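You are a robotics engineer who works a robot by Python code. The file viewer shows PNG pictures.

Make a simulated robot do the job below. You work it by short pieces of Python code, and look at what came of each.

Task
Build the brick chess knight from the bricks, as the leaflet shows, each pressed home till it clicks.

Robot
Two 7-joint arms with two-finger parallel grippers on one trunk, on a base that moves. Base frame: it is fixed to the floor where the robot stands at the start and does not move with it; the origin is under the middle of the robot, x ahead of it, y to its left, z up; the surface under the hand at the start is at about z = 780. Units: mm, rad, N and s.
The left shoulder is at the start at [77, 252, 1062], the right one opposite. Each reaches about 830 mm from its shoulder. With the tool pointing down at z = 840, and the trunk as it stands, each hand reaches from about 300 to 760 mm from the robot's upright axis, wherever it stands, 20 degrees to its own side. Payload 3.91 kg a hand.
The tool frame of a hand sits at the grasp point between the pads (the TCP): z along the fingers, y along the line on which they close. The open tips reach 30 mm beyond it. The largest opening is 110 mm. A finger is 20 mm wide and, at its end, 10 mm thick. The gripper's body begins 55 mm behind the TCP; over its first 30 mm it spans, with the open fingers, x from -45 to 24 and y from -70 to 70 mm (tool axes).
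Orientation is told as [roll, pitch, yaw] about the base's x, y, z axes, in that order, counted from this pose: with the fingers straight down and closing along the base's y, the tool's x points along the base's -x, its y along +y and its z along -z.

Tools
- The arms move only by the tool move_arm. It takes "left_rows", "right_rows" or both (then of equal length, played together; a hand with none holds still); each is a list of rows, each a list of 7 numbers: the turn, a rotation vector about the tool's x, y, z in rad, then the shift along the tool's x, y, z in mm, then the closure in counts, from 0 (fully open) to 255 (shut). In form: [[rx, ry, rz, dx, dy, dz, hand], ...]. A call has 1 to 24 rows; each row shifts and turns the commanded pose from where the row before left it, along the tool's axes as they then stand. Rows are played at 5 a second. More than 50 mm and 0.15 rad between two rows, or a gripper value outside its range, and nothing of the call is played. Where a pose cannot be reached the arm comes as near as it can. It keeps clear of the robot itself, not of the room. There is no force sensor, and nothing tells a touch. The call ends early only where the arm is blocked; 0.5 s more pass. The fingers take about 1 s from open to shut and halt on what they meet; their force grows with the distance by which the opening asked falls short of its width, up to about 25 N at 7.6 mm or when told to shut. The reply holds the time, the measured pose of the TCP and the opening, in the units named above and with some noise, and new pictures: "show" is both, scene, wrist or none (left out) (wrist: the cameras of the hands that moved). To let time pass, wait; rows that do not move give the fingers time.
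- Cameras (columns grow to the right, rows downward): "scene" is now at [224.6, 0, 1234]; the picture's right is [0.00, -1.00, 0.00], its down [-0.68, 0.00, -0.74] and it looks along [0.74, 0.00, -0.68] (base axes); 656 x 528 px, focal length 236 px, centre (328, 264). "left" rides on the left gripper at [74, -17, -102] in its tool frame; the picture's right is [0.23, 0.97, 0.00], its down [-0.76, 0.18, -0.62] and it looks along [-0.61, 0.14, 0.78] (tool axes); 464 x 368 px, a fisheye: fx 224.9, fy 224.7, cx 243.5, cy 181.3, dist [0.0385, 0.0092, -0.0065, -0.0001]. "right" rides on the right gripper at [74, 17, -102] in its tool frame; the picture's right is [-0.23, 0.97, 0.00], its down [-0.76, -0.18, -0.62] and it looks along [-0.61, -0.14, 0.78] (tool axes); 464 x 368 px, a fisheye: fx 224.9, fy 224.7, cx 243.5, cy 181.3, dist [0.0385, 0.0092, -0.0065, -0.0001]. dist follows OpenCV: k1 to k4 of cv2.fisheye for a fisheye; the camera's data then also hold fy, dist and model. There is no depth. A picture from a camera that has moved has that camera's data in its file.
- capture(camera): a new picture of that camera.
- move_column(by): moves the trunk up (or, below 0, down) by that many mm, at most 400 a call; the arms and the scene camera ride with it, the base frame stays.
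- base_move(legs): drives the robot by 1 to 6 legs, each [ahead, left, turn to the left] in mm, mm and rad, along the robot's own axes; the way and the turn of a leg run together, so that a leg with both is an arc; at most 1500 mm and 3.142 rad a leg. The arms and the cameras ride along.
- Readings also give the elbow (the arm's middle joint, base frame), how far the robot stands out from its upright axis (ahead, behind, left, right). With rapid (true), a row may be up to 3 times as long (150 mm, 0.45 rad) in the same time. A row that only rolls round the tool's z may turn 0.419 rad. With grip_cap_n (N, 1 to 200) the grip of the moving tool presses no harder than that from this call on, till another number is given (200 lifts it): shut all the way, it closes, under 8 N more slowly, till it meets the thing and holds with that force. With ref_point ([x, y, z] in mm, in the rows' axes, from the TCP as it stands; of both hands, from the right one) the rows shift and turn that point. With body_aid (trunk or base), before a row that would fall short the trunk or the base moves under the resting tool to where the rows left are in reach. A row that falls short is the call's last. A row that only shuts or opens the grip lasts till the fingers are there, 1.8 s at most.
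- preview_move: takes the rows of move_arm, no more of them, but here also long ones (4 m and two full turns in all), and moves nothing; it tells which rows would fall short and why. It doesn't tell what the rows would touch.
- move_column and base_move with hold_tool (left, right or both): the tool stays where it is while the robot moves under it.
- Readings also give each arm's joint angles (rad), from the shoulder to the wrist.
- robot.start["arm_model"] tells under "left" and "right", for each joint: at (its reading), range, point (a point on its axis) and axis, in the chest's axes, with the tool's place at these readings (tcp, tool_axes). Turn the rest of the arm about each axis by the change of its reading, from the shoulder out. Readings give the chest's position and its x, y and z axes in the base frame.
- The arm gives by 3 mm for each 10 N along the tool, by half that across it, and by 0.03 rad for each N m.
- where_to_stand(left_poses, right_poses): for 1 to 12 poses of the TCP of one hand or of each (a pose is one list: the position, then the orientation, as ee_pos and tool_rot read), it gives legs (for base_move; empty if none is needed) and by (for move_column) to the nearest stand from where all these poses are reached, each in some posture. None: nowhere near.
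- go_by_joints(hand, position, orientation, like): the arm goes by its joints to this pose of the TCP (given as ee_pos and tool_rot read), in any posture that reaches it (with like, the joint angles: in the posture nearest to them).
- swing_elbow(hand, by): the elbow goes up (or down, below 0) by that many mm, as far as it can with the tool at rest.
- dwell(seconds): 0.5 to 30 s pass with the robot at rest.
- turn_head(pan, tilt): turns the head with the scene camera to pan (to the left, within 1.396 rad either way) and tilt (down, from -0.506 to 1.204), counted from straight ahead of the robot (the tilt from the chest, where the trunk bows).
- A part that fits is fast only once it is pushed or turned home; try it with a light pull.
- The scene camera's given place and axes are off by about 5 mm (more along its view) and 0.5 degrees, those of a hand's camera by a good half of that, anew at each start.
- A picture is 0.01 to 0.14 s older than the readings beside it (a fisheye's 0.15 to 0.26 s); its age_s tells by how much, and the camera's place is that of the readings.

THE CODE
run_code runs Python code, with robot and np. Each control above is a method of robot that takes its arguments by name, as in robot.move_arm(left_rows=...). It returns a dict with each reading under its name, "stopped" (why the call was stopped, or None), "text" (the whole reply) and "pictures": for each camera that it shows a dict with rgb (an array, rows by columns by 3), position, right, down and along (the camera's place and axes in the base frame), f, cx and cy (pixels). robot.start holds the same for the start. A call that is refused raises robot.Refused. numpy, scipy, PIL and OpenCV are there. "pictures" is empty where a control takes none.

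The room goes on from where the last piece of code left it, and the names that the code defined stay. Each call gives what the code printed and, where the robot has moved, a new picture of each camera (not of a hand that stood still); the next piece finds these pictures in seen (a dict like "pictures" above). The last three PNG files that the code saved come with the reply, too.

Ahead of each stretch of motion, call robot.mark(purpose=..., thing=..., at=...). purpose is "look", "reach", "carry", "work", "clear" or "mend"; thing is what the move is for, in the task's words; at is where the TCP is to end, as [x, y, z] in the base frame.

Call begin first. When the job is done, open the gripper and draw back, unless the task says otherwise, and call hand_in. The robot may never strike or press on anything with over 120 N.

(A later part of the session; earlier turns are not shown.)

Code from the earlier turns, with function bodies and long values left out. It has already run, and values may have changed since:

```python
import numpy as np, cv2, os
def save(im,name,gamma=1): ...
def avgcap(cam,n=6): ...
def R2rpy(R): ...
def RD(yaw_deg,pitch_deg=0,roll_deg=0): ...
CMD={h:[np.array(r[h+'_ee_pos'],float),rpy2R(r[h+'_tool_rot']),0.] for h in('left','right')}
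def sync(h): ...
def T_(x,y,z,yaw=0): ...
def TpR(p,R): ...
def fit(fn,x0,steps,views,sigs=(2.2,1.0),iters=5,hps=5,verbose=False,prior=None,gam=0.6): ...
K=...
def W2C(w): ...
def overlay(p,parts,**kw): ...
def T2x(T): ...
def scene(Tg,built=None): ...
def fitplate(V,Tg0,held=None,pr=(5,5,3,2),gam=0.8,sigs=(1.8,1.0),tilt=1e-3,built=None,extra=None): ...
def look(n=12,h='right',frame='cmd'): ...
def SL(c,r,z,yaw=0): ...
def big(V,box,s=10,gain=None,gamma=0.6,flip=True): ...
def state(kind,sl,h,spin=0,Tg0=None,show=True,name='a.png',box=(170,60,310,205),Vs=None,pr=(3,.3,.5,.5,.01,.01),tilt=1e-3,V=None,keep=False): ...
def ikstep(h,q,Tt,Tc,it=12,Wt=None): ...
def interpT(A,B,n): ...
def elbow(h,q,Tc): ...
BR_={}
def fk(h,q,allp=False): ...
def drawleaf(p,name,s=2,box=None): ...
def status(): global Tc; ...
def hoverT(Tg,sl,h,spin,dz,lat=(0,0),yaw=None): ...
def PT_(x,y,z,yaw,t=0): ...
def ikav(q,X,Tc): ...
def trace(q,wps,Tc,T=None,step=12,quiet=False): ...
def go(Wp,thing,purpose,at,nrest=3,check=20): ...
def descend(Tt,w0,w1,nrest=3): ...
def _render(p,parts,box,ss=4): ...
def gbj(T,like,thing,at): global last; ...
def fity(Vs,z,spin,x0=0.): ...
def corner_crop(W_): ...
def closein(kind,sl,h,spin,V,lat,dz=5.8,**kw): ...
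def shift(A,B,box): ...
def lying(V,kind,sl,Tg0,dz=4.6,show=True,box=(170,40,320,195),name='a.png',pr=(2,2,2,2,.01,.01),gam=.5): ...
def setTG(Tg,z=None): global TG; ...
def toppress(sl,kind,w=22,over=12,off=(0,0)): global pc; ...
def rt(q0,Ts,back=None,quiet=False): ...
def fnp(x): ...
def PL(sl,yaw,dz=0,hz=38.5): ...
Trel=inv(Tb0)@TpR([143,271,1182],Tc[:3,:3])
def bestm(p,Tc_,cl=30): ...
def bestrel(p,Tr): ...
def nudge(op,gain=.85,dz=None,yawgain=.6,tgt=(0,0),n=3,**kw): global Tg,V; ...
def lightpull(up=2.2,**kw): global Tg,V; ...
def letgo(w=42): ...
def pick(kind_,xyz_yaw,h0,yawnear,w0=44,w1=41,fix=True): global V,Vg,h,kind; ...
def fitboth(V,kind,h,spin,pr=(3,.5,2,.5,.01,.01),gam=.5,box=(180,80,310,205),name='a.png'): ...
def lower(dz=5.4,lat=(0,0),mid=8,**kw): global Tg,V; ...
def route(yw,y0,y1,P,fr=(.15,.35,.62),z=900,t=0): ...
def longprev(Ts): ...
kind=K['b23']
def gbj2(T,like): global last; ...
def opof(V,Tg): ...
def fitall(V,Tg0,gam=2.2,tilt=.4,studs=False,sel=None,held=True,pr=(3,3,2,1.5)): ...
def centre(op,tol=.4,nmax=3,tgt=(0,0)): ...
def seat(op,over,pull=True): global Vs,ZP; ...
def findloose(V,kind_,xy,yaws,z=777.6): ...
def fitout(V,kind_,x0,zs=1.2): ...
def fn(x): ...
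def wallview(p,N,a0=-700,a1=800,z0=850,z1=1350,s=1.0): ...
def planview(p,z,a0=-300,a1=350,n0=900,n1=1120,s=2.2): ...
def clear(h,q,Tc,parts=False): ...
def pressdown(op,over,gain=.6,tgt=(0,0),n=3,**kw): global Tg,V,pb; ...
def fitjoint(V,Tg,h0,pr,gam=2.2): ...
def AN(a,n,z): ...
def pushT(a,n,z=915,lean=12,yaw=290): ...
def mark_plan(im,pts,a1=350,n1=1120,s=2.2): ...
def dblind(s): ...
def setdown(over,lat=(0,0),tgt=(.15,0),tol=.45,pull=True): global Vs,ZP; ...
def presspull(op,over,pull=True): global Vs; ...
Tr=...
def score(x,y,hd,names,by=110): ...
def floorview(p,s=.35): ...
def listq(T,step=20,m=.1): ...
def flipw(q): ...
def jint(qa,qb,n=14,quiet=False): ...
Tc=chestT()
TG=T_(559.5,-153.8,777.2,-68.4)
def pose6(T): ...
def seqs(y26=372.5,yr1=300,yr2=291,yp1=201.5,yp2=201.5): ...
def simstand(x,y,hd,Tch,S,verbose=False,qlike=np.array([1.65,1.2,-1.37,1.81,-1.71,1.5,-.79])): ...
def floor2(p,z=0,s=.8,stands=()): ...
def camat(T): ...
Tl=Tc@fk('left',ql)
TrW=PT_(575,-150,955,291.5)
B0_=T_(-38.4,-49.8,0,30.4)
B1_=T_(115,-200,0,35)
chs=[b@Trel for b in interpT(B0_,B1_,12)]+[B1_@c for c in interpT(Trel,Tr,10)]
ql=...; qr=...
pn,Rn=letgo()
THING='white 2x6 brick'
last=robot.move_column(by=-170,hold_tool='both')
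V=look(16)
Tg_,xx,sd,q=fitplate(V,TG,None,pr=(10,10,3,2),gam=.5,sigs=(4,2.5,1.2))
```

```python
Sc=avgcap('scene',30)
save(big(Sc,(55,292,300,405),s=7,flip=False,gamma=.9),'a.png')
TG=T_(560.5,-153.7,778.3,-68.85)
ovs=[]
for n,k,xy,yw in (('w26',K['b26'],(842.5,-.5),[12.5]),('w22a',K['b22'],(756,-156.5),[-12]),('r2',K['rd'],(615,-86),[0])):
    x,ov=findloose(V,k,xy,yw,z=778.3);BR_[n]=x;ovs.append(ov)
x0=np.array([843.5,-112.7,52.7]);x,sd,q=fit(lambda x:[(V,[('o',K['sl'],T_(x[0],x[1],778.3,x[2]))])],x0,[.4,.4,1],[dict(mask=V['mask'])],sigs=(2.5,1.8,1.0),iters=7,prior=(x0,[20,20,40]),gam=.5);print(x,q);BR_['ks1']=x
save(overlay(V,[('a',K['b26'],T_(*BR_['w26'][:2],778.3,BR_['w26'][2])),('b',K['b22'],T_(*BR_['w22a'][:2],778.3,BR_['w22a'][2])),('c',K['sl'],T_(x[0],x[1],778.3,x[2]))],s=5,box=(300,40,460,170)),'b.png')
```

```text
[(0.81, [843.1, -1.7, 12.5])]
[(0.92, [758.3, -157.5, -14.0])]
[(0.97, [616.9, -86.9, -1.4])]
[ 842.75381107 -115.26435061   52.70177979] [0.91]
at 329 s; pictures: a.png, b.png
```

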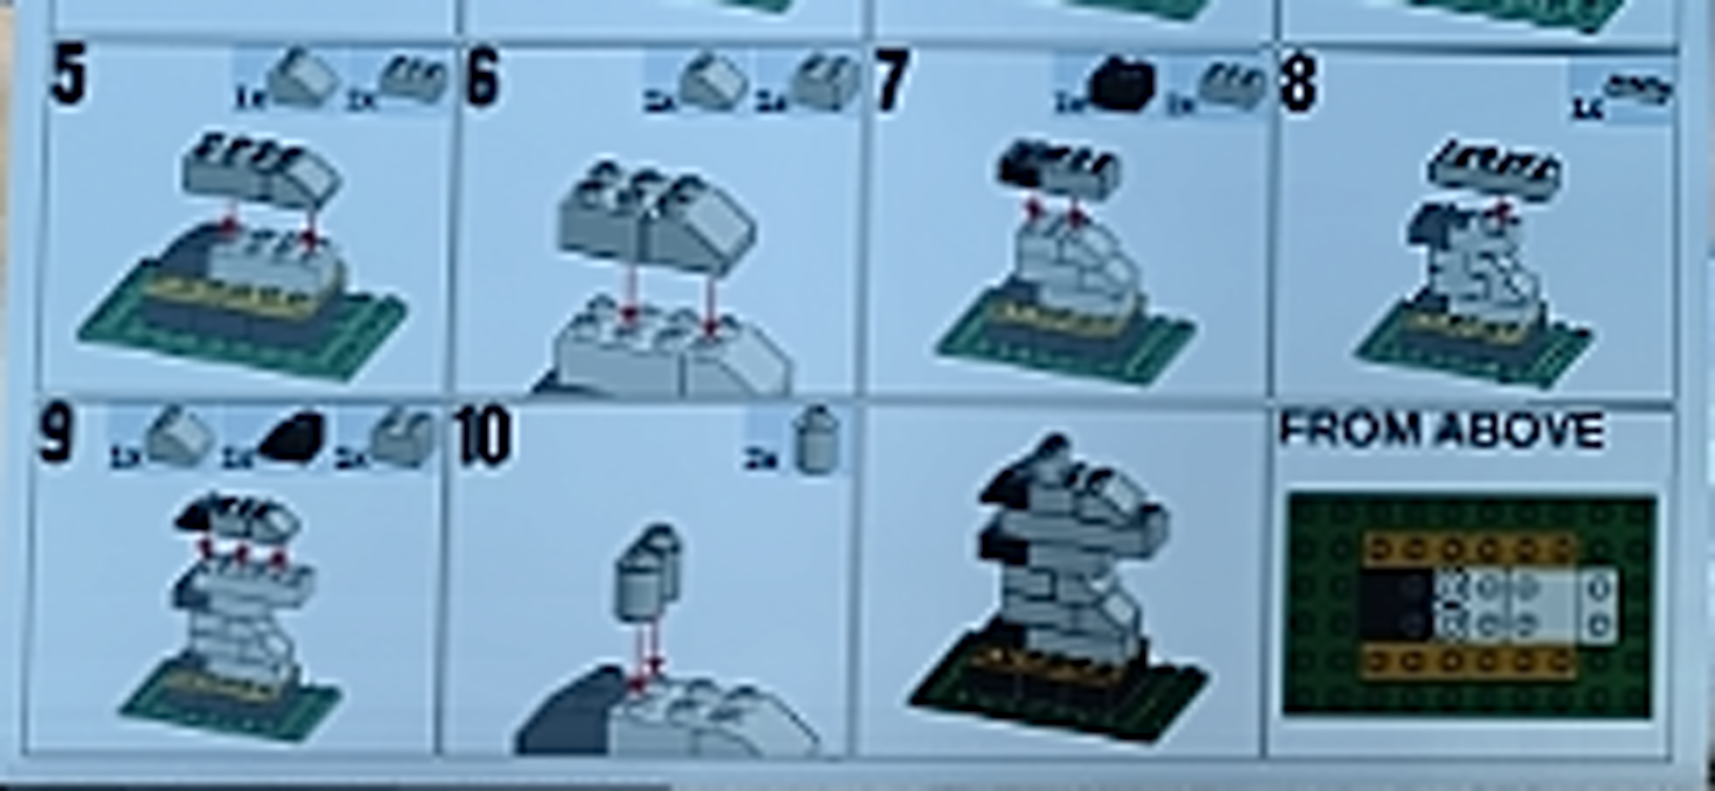

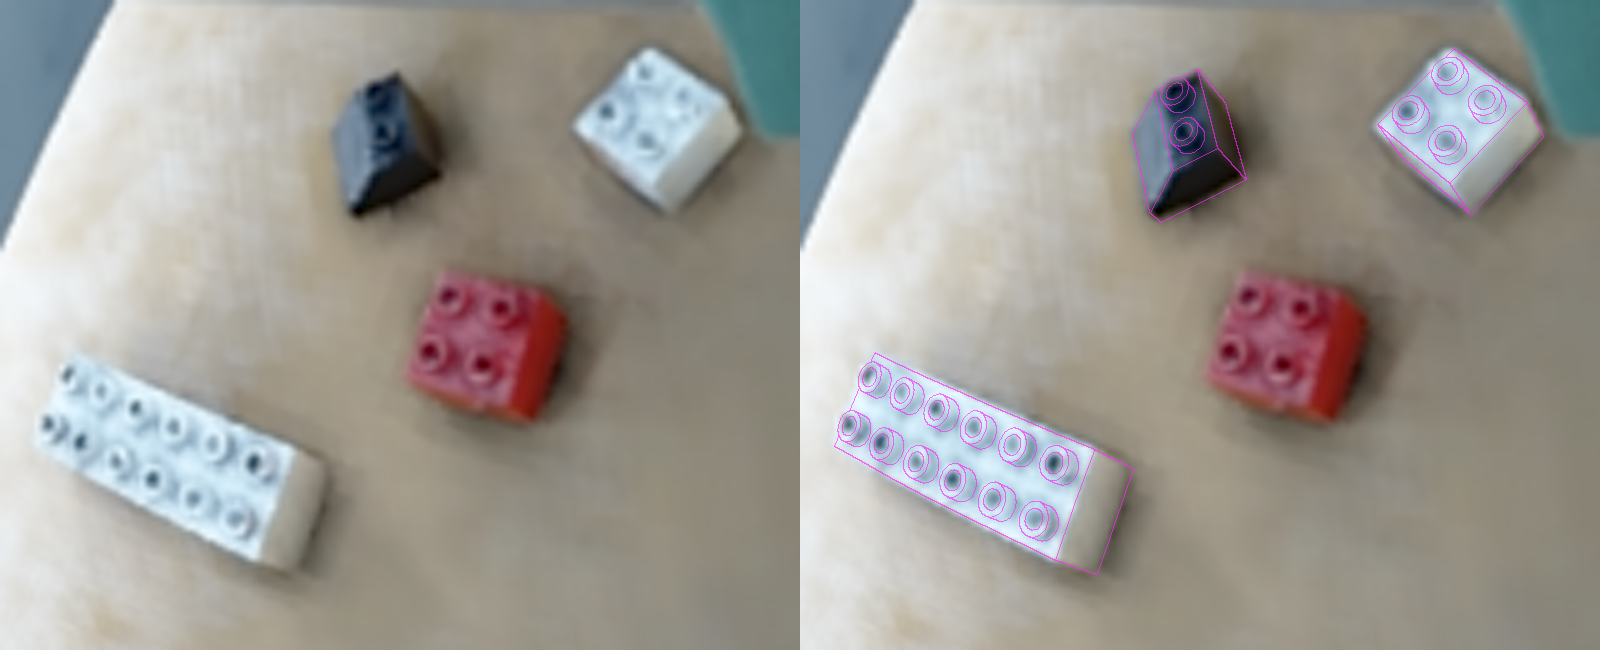

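```python
drawleaf(Sc,'a.png',s=3,box=(30,200,420,430))
q0=last['right_joint angles']
for yaw,p in ((372.5,(827.5,-5)),(192.5,(858.7,1.8))):
    print(yaw)
    W=[PT_(720,-100,940,(303+yaw)/2),PT_(*p,862,yaw),PT_(*p,816,yaw),PT_(*p,850,yaw),PT_(710,-110,950,(291+yaw)/2),PT_(560,-154,950,291),PT_(560,-154,912,291)]
    trace(q0,W,Tc)
```

```text
372.5
  to [ 720. -100.  940.] arm 118 hand 77 j6 0.07 err 0.000 dq 0.11 [ 2.41  0.82 -1.51  1.62 -1.41  1.79 -1.31] E [ 653. -393. 1060.]
  to [828.  -5. 862.] arm 76 hand 44 j6 0.23 err 0.000 dq 0.10 [ 2.27  0.4  -1.56  0.82 -1.54  1.65 -2.33] E [ 644. -252. 1028.]
  to [828.  -5. 816.] arm 86 hand 68 j6 0.39 err 0.000 dq 0.02 [ 2.2   0.41 -1.58  0.83 -1.56  1.57 -2.32] E [ 646. -254. 1006.]
  to [828.  -5. 850.] arm 86 hand 67 j6 0.38 err 0.000 dq 0.03 [ 2.25  0.4  -1.57  0.82 -1.55  1.63 -2.33] E [ 645. -253. 1022.]
  to [ 710. -110.  950.] arm 75 hand 44 j6 0.22 err 0.000 dq 0.09 [ 2.46  0.85 -1.54  1.67 -1.37  1.78 -1.18] E [ 649. -404. 1069.]
  to [ 560. -154.  950.] arm 133 hand 87 j6 0.23 err 0.000 dq 0.09 [ 2.57  0.97 -1.53  2.23 -1.18  1.71 -0.02] E [ 635. -448. 1085.]
  to [ 560. -154.  912.] arm 192 hand 129 j4 0.23 err 0.000 dq 0.03 [ 2.51  0.99 -1.57  2.28 -1.27  1.65 -0.01] E [ 638. -451. 1068.]
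192.5
  to [ 720. -100.  940.] arm 118 hand 51 j6 0.07 err 0.000 dq 0.09 [ 2.46  0.82 -1.58  1.62 -1.37  1.75  0.25] E [ 651. -395. 1070.]
  to [859.   2. 862.] arm 75 hand 61 j6 0.27 err 0.000 dq 0.24 [ 2.28  0.19 -1.67  0.34 -1.46  1.63  0.54] E [ 616. -188. 1031.]
  to [859.   2. 816.] arm 77 hand 61 j4 0.34 err 0.000 dq 0.04 [ 2.21  0.22 -1.68  0.4  -1.47  1.55  0.58] E [ 622. -196. 1009.]
  to [859.   2. 850.] arm 77 hand 61 j4 0.34 err 0.000 dq 0.03 [ 2.27  0.2  -1.67  0.37 -1.46  1.61  0.56] E [ 619. -192. 1026.]
  to [ 710. -110.  950.] arm 86 hand 62 j6 0.24 err 0.000 dq 0.22 [ 2.48  0.85 -1.57  1.67 -1.35  1.77  0.38] E [ 648. -405. 1074.]
  to [ 560. -154.  950.] arm 133 hand 70 j6 0.24 err 0.000 dq 0.05 [ 2.5   0.97 -1.45  2.23 -1.19  1.75 -0.01] E [ 639. -445. 1073.]
  to [ 560. -154.  912.] arm 192 hand 129 j4 0.23 err 0.000 dq 0.03 [ 2.43  0.98 -1.49  2.28 -1.28  1.69 -0.  ] E [ 641. -448. 1056.]
at 329 s; pictures: a.png
```

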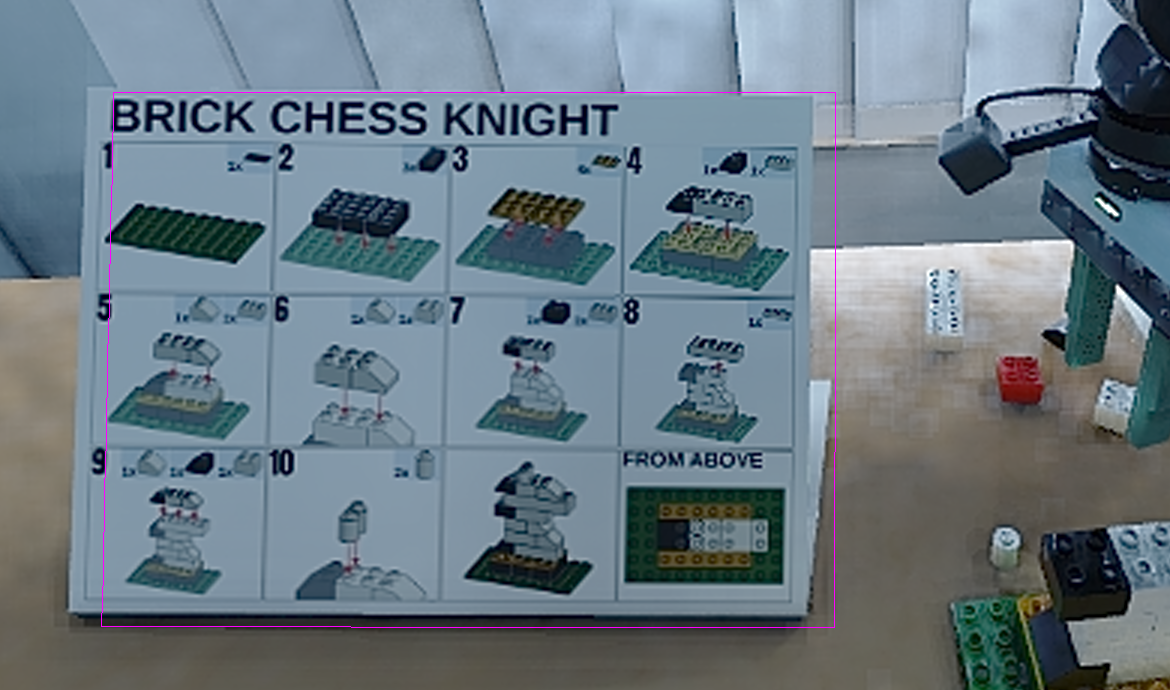

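```python
ok=go([(PT_(735,-115,928,328),W2C(48),44),(PT_(812,-42,884,362),W2C(48),40),(PT_(827.5,-5,862,372.5),W2C(48),30)],THING,'reach',[827.5,-5,816],check=35)
if ok:
    V=look(16)
    x,ov=findloose(V,K['b26'],(843,-1.7),[12.5],z=777.6)
    x=fitout(V,K['b26'],[x[0],x[1],777.6,x[2]])
    save(overlay(V,[('o',K['b26'],T_(*x))],s=6),'a.png')
    print(V['read'][:3,3]-V['cmd'][:3,3])
```

```text
sim worst clear 57 margin 0.07 err 0.000 dq 0.10 q6min 1.65 [ 2.26  0.4  -1.55  0.82 -1.55  1.65 -2.33]
right t 331.9 pos [825.7  -3.5 859.2] err [-1.8  1.5 -2.8] rpy [-0.1 -0.2 12.5] rerr [-0.02 -0.18 -0.01] w 48.1 q [2.224, 0.398, -1.466, 0.82, -1.632, 1.679, -2.328]
clear arm 84 hand 62 chest [167.7, -153.2, 1017.3] Lelbow along 244 fk-read [1.6 0.3 1.9]
[(0.85, [844.0, -2.1, 12.3])]
linear outline [843.35  -1.95 779.07  12.31] [0.07 0.03 0.14 0.05] [0.87]
[-1.8  1.5 -2.8]
at 332 s; pictures: scene, right, a.png
```

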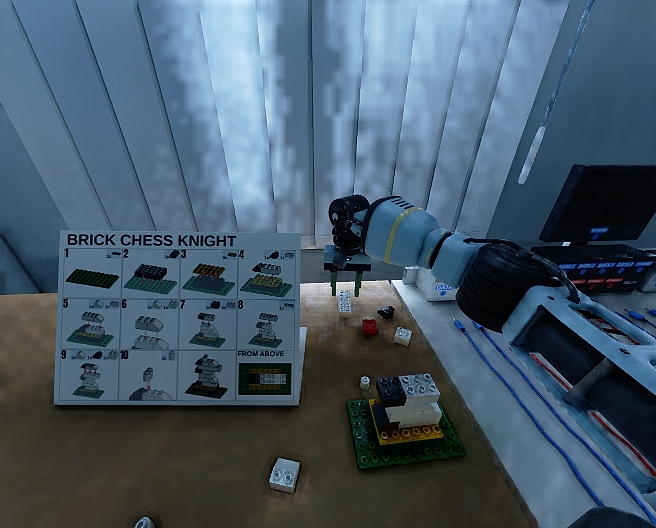

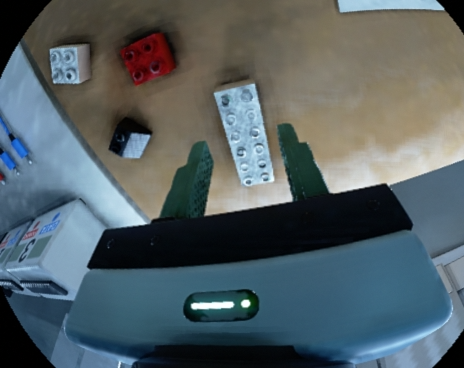

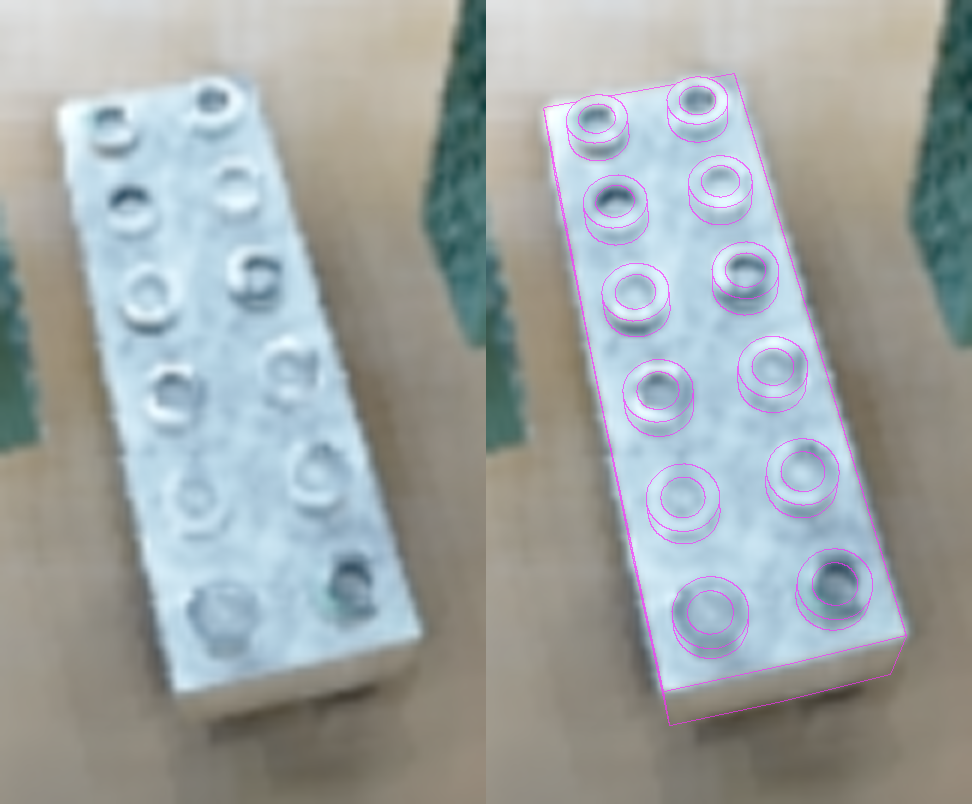

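```python
spin=0;sl=SL(5.5,2.5,108.8,0)
hh,hb=pick(K['b26'],(843.2,-1.8,778.9,12.31),[-16,-.35,38.5,0,0,0],372.3)
```

```text
right t 333.5 pos [827.3  -4.4 814.2] err [-0.2  0.5 -3.2] rpy [-0.1 -0.2 12.5] rerr [-0.02 -0.18  0.18] w 41.3 q [2.154, 0.405, -1.478, 0.831, -1.651, 1.607, -2.325]
right t 334.5 pos [827.3  -4.4 814.1] err [-0.2  0.5 -3.3] rpy [-0.1 -0.2 12.5] rerr [-0.02 -0.18  0.18] w 30.7 q [2.154, 0.405, -1.478, 0.831, -1.651, 1.607, -2.325]
clear arm 91 hand 79 chest [167.7, -153.2, 1017.3] Lelbow along 244 fk-read [0.8 1.  1.8]
studs [-14.78  -0.32  37.07  -0.06] [0.22 0.06 0.3  0.14] [0.7] outline [-15.11  -0.42  37.55  -0.28] [0.12 0.05 0.2  0.1 ] [0.71]
at 335 s; pictures: scene, right, a.png
```

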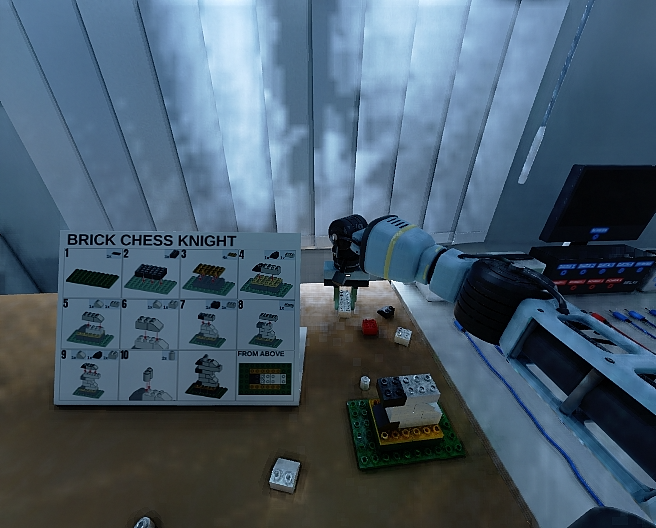

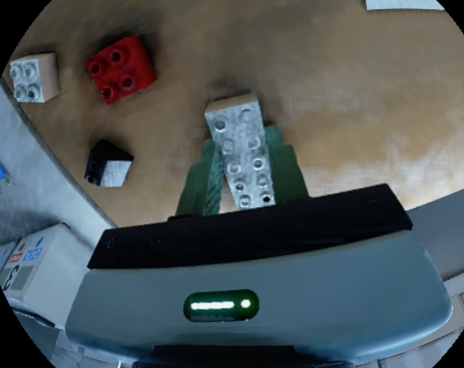

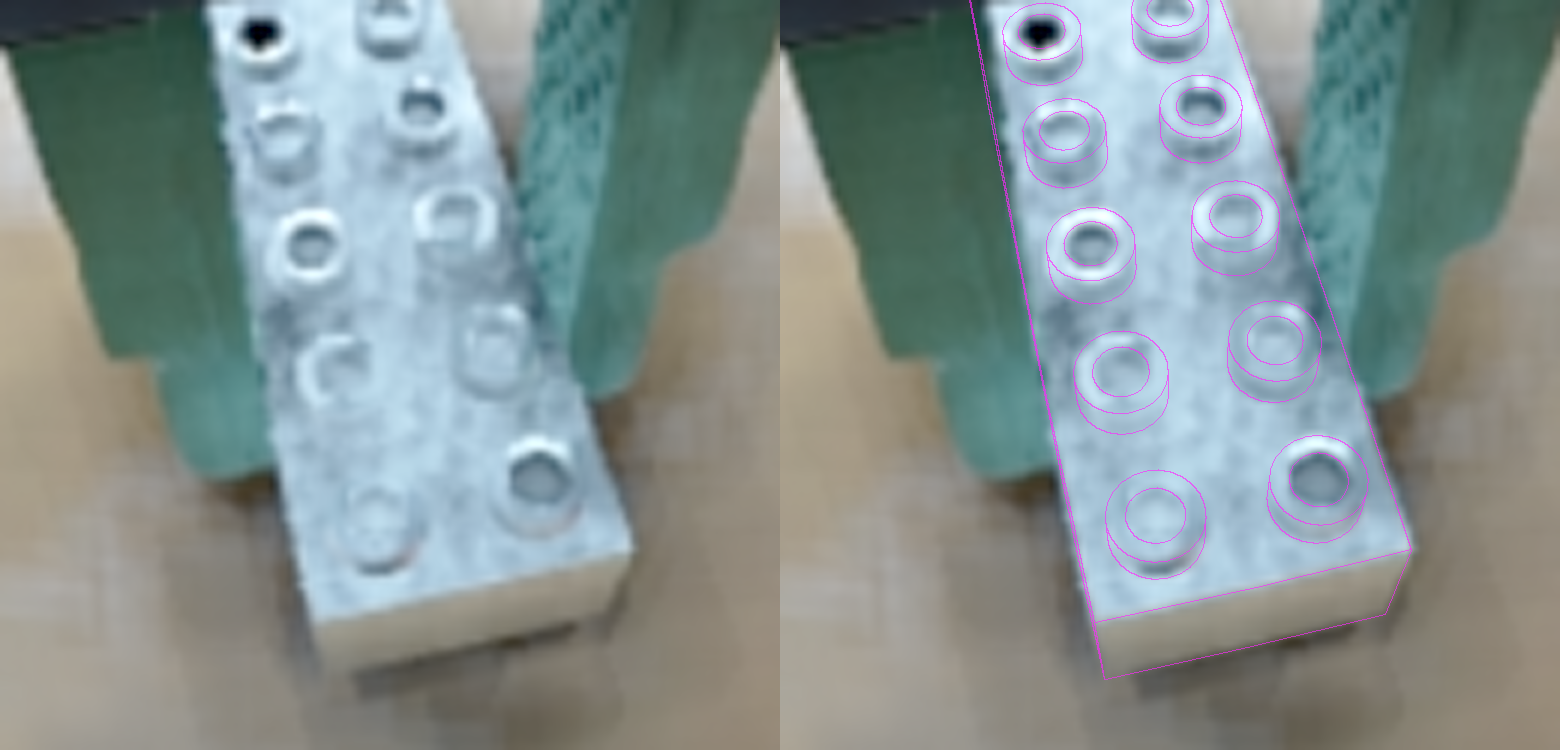

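```python
CMD['right'][0]=CMD['right'][0]+[-.6,.8,-2.4]
h=np.array([-15.0,-.38,37.4,-.2,0,0]);TG=T_(560.5,-153.7,778.0,-68.85)
Th=hoverT(TG,sl,h,spin,12,(0,0),yaw=291);p=Th[:3,3];print(p,np.degrees(R2rpy(Th[:3,:3])))
ok=go([(PT_(824,-10,852,370),255,36),(PT_(765,-85,915,342),255,44),(PT_(660,-135,952,308),255,44),(TpR(p+[14,4,14],RD(292)),255,40),(TpR(p+[0,0,6],Th[:3,:3]),255,20),(Th,255,10)],THING,'carry',p-[0,0,12],check=35)
V=look(20)
hh,hb=fitboth(V,kind,h,spin,pr=(3,.5,1,.5,.01,.01),name=None)
BOX=(160,30,330,215)
V,h_,Tg,op=state(kind,sl,h,spin,keep=True,box=BOX,V=V)
```

```text
[ 561.16593311 -154.51327185  936.2       ] [  0.     0.   -68.65]
sim worst clear 51 margin 0.22 err 0.000 dq 0.09 q6min 1.63 [ 2.51  0.98 -1.51  2.26 -1.22  1.71 -0.02]
right t 338.4 pos [ 561.3 -155.7  936.8] err [ 0.1 -1.2  0.6] rpy [ -0.2   0.  -68.5] rerr [-0.06  0.16  0.12] w 30.7 q [2.416, 0.974, -1.389, 2.25, -1.234, 1.773, -0.009]
clear arm 202 hand 140 chest [167.1, -155.0, 1014.6] Lelbow along 240 fk-read [ 0.3 -0.5 -0.6]
studs [-14.52  -0.15  36.68  -0.32] [0.18 0.08 0.3  0.13] [0.62] outline [-15.24  -0.28  37.67  -0.35] [0.1  0.08 0.22 0.11] [0.68]
held [-15.    -0.38  37.4   -0.2    0.     0.  ] None plate [ 560.02 -152.98  775.36  -68.74    0.     -0.  ] [0.72] 
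  OFFSET (plate axes) [ 0.85  0.15 14.64 -0.11] read-cmd [ 0.1 -1.2  0.6]
at 338 s; pictures: scene, right, a.png
```

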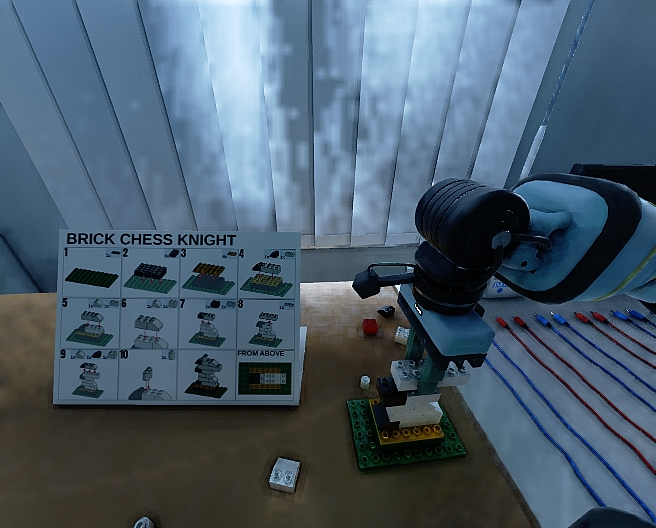

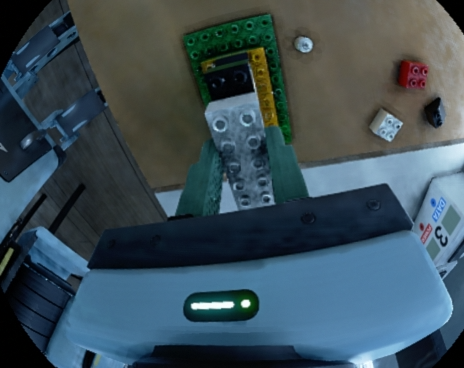

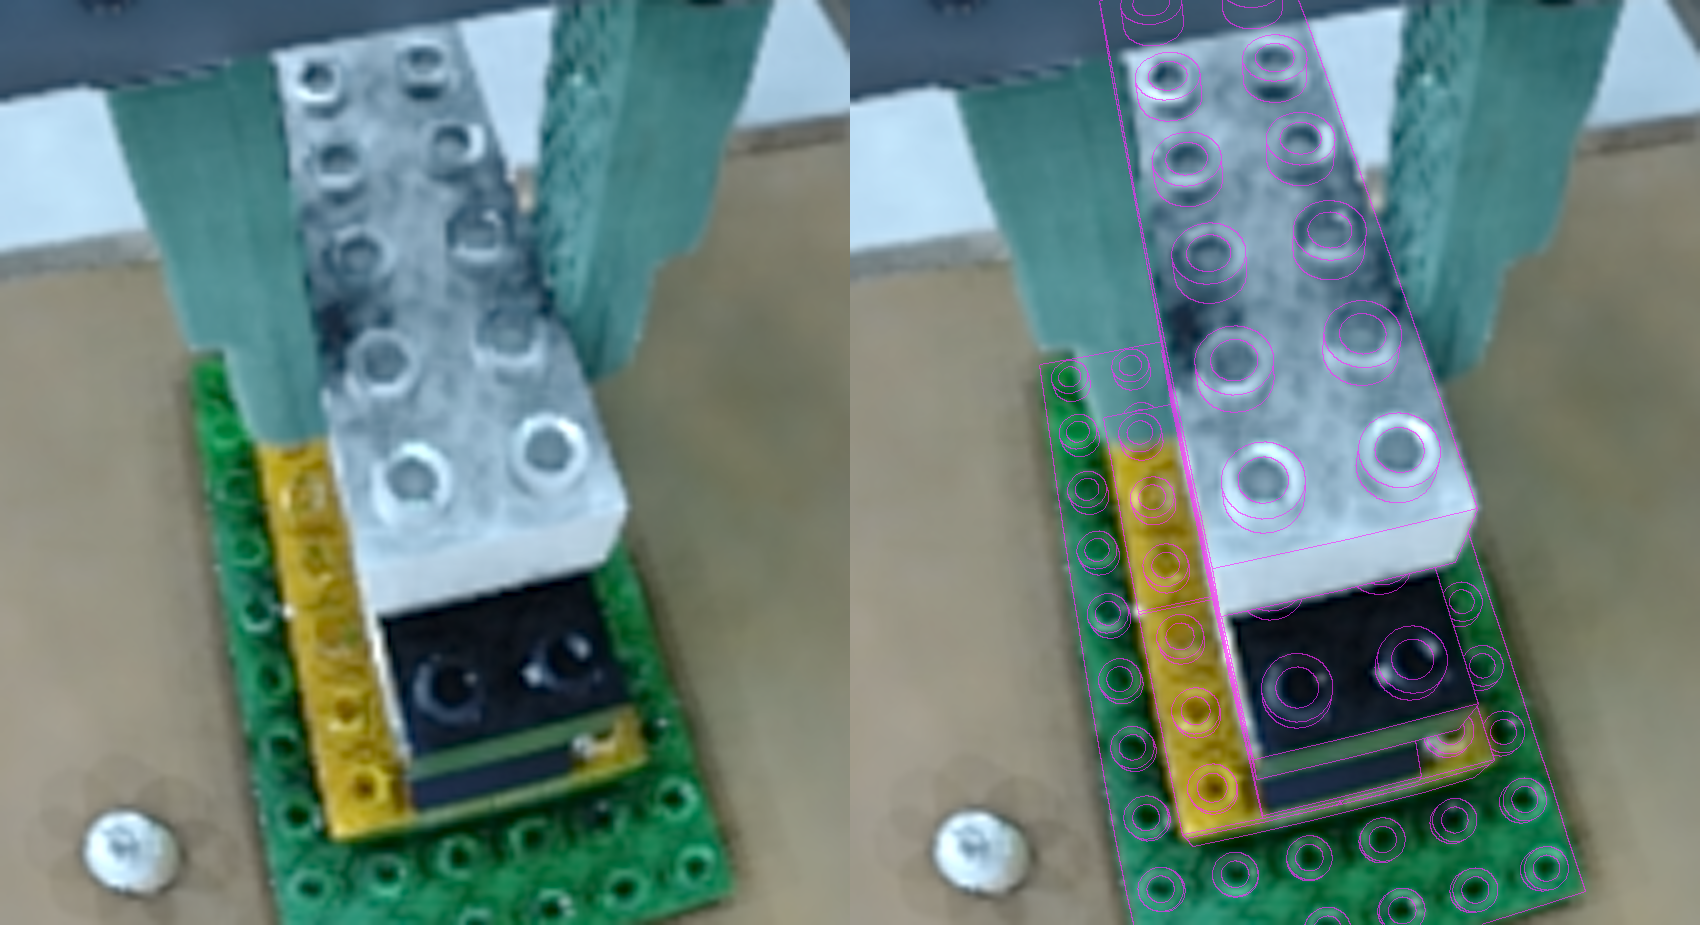

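```python
h=np.array([-15.05,-.3,37.4,-.3,0,0])
def multi(V,Tg):
    for kw in (dict(gam=.5,tilt=.3,studs=True),dict(gam=2.2,tilt=.3),dict(gam=1.0,tilt=.3)):
        Tx,x,sd,q=fitall(V,Tg,**kw);print(kw,x.round(2),q,'off',opof(V,Tx).round(2))
multi(V,Tg)
ZP=776.5;print(setTG(Tg))
op=lower(5.6,(0,0))
multi(V,Tg)
```

```text
{'gam': 0.5, 'tilt': 0.3, 'studs': True} [ 560.3  -152.91  775.84  -68.68    0.32   -0.09] [0.73] off [ 1.05  0.61 14.13 -0.27 -0.32  0.09]
{'gam': 2.2, 'tilt': 0.3} [ 560.28 -152.76  775.75  -68.74    0.26   -0.03] [0.8] off [ 1.08  0.48 14.24 -0.21 -0.26  0.03]
{'gam': 1.0, 'tilt': 0.3} [ 560.56 -152.6   775.07  -68.64    0.53    0.05] [0.83] off [ 0.96  0.71 14.94 -0.31 -0.53 -0.05]
[ 559.97 -152.63  776.5   -68.74]
right t 339.5 pos [ 561.3 -153.5  928.3] err [ 0.8 -0.1  0. ] rpy [ -0.2   0.  -68.5] rerr [-0.06  0.16 -0.09] w 30.7 q [2.398, 0.972, -1.396, 2.26, -1.255, 1.759, -0.003]
held [-15.05  -0.3   37.4   -0.3    0.     0.  ] None plate [ 560.08 -153.42  776.56  -68.62    0.     -0.  ] [0.67] 
  OFFSET (plate axes) [-0.77  0.15  5.54 -0.11] read-cmd [ 0.8 -0.1  0. ]
{'gam': 0.5, 'tilt': 0.3, 'studs': True} [ 560.39 -153.42  777.17  -68.48    0.26   -0.2 ] [0.68] off [-0.49  0.34  4.88 -0.25 -0.26  0.2 ]
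{'gam': 2.2, 'tilt': 0.3} [ 560.43 -153.17  775.91  -68.56    0.52   -0.03] [0.76] off [-0.6   0.76  6.18 -0.18 -0.52  0.03]
{'gam': 1.0, 'tilt': 0.3} [ 560.6  -153.25  777.55  -68.48    0.54   -0.22] [0.81] off [-0.37  0.63  4.49 -0.26 -0.54  0.22]
at 340 s; pictures: scene, right, a.png
```

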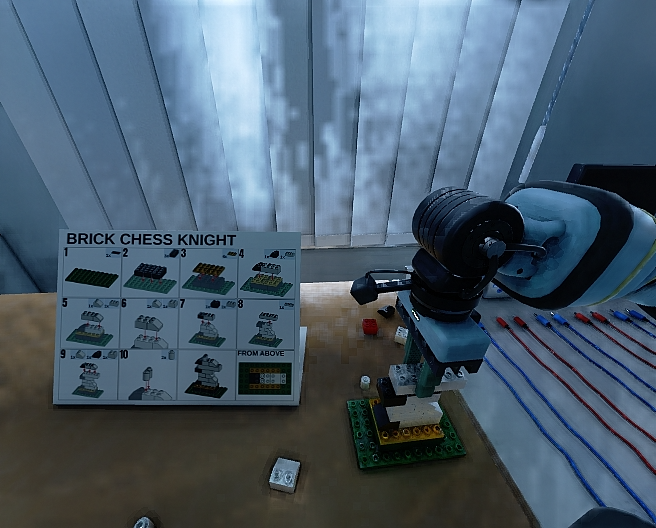

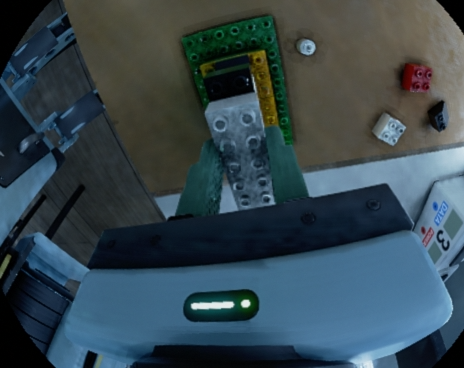

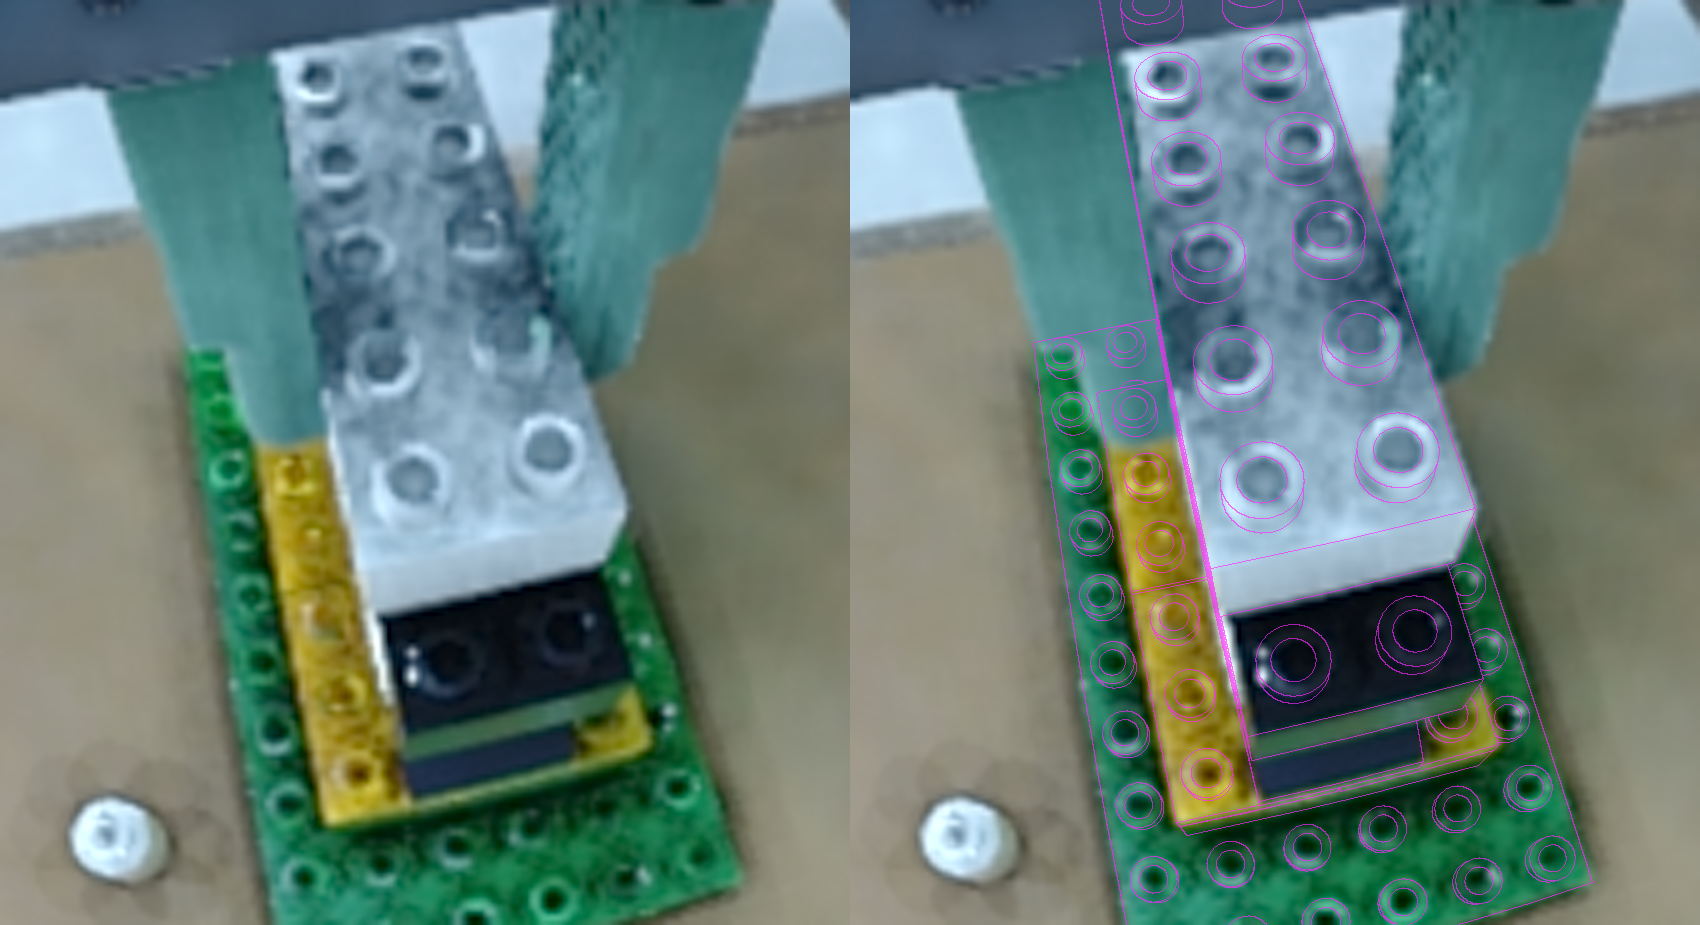

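```python
op[:2]=[-.6,.35]
op=nudge(op,gain=.9,dz=3.0,tgt=(0,0),yawgain=.4)
multi(V,Tg)
```

```text
right t 340.4 pos [ 560.5 -154.6  926.8] err [ 0.1 -0.5  1. ] rpy [ -0.1   0.1 -68.5] rerr [ 0.09  0.1  -0.13] w 30.7 q [2.395, 0.979, -1.396, 2.265, -1.258, 1.756, -0.007]
held [-15.05  -0.3   37.4   -0.3    0.     0.  ] None plate [ 560.24 -153.77  774.    -68.62    0.     -0.  ] [0.69] 
  OFFSET (plate axes) [-0.61 -0.18  5.56 -0.07] read-cmd [ 0.1 -0.5  1. ]
{'gam': 0.5, 'tilt': 0.3, 'studs': True} [ 560.6  -153.82  774.75  -68.48    0.23   -0.24] [0.7] off [-0.33 -0.08  4.74 -0.21 -0.23  0.24]
{'gam': 2.2, 'tilt': 0.3} [ 560.9  -153.45  775.75  -68.41    0.78   -0.33] [0.76] off [ 0.09  0.57  3.72 -0.28 -0.79  0.33]
{'gam': 1.0, 'tilt': 0.3} [ 560.94 -153.47  775.54  -68.37    0.6    -0.25] [0.8] off [-0.11  0.16  3.95 -0.32 -0.6   0.25]
at 340 s; pictures: scene, a.png
```

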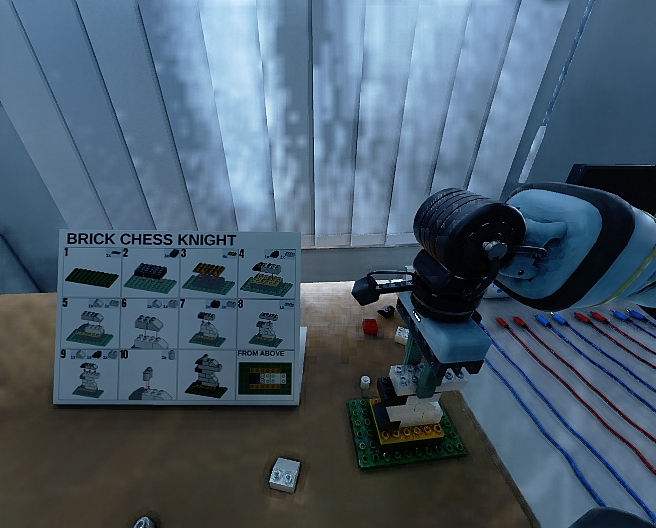

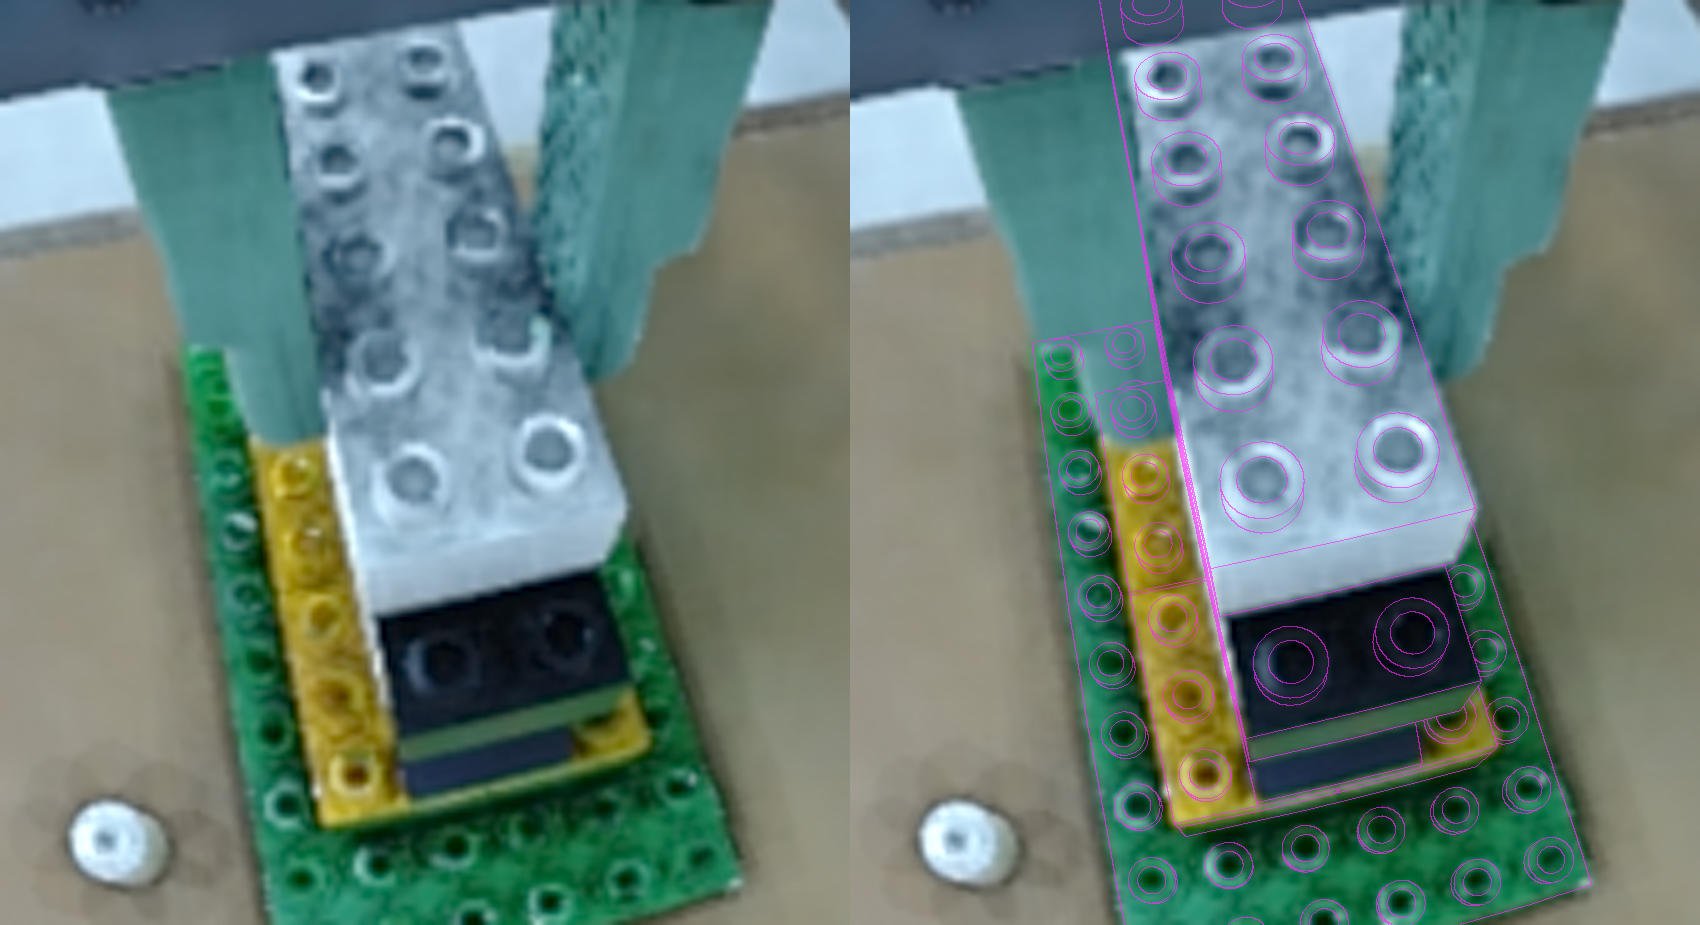

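```python
Vs=V;ZP=776.8
op2=np.array([-.25,.1,2.8,0])
op=pressdown(op2,13,gain=.6)
multi(V,Tg)
```

```text
right t 342.1 pos [ 560.5 -153.9  923.3] err [ 0.1  0.3 13.3] rpy [  0.2   0.1 -68.5] rerr [ 0.14 -0.19 -0.14] w 30.7 q [2.382, 0.979, -1.395, 2.269, -1.274, 1.752, -0.007]
held [-15.05  -0.3   37.4   -0.3    0.     0.  ] None plate [ 560.06 -153.95  762.64  -68.37    0.     -0.  ] [0.71] 
  OFFSET (plate axes) [-0.57 -0.08  1.12 -0.32] read-cmd [ 0.1  0.3 13.3]
studs [-14.35  -0.02  36.58  -0.07] [0.2  0.08 0.34 0.14] [0.63] outline [-14.91  -0.23  37.49  -0.14] [0.14 0.08 0.27 0.12] [0.61]
w 30.7
{'gam': 0.5, 'tilt': 0.3, 'studs': True} [ 560.12 -154.09  764.19  -68.4    -0.03   -0.32] [0.72] off [-0.12 -0.12 -0.52 -0.29  0.02  0.32]
{'gam': 2.2, 'tilt': 0.3} [ 560.38 -153.71  763.12  -68.32    0.77   -0.22] [0.77] off [-0.05  1.    0.58 -0.37 -0.77  0.21]
{'gam': 1.0, 'tilt': 0.3} [ 560.46 -153.84  763.58  -68.21    0.36   -0.26] [0.81] off [-0.12  0.15  0.11 -0.48 -0.36  0.26]
at 342 s; pictures: scene, right, a.png
```

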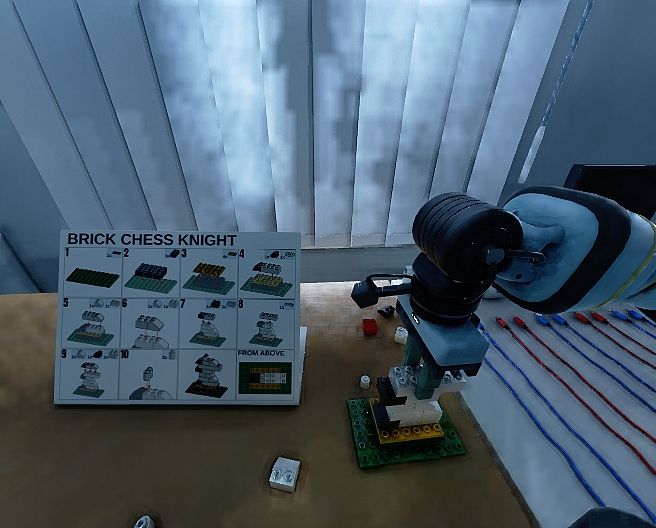

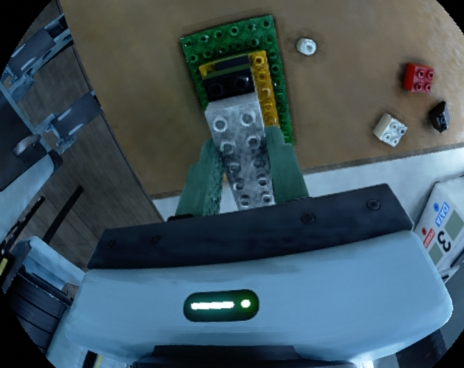

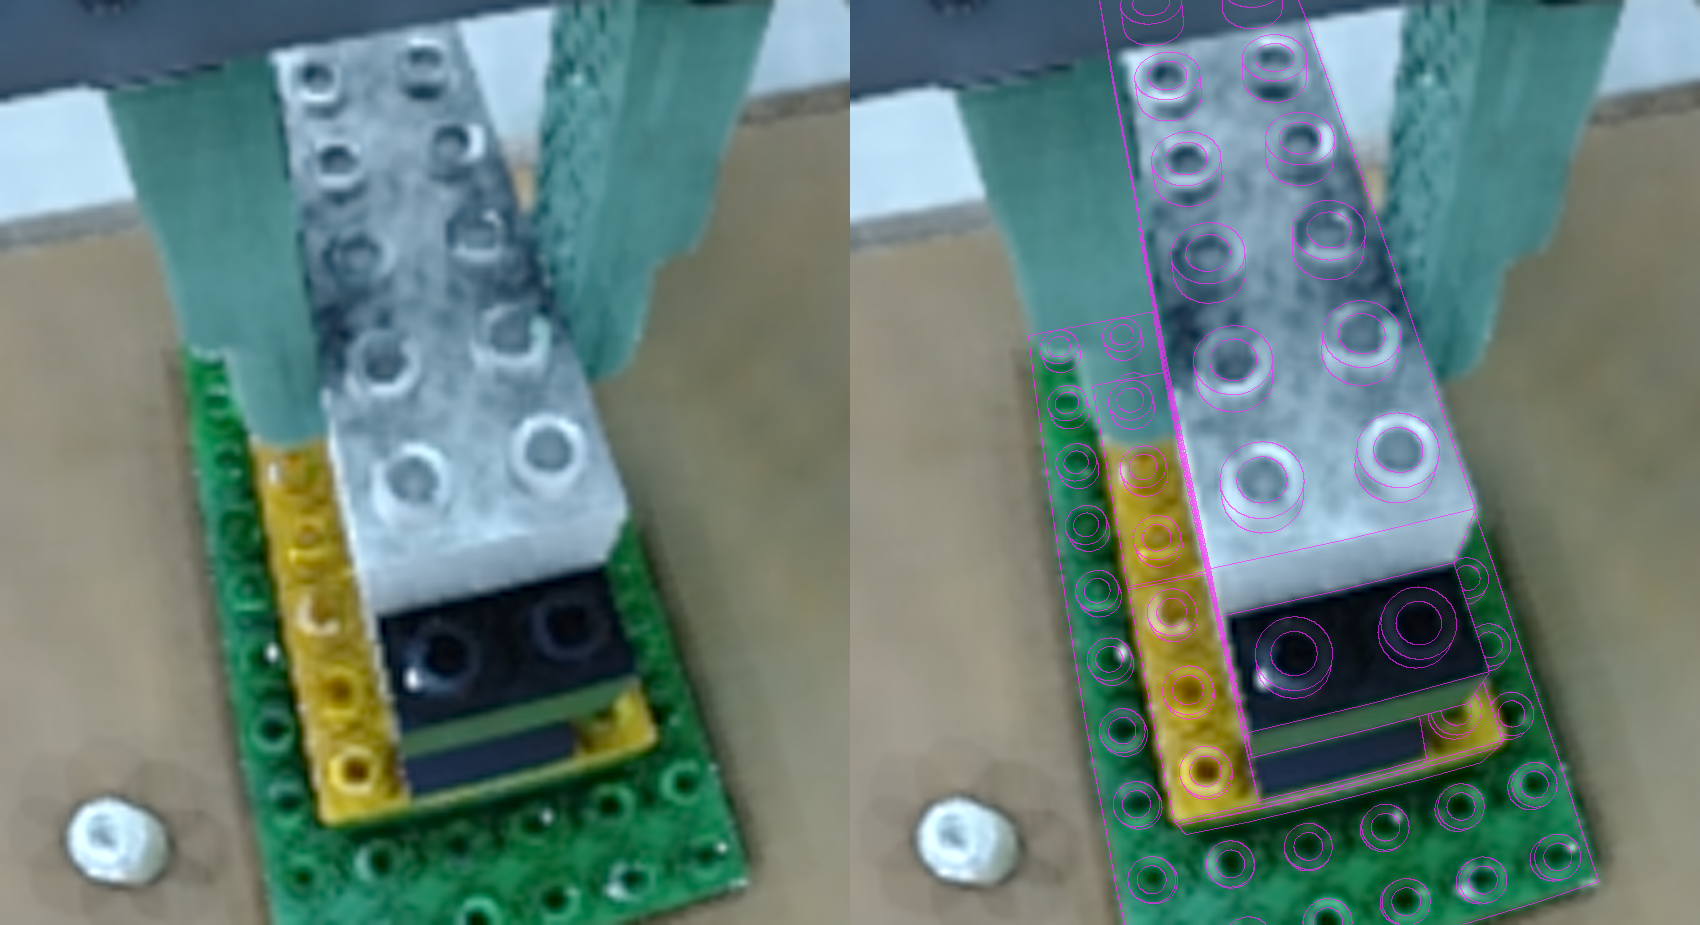

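```python
Vp=V
op=lightpull(name='b.png');print(last['right_ee_pos'])
multi(V,Tg)
s=avgcap('scene',12);save(big(s,(345,345,485,470),s=8,flip=False),'c.png')
```

```text
held [-15.05  -0.3   37.4   -0.3    0.     0.  ] None plate [ 560.14 -153.9   777.91  -68.43    0.     -0.  ] [0.72] 
  OFFSET (plate axes) [-0.55 -0.15  1.04 -0.26] read-cmd [0.5 0.1 0.2]
build lifted by 1.1
[560.9, -154.1, 925.4]
{'gam': 0.5, 'tilt': 0.3, 'studs': True} [ 560.32 -154.01  778.5   -68.37    0.06   -0.24] [0.72] off [-0.26 -0.18  0.4  -0.33 -0.06  0.24]
{'gam': 2.2, 'tilt': 0.3} [ 560.56 -153.49  778.48  -68.32    0.9    -0.11] [0.77] off [-0.12  1.    0.44 -0.37 -0.9   0.1 ]
{'gam': 1.0, 'tilt': 0.3} [ 560.58 -153.64  778.86  -68.3     0.48   -0.18] [0.8] off [-0.13  0.22  0.05 -0.39 -0.48  0.18]
at 343 s; pictures: scene, b.png, c.png
```

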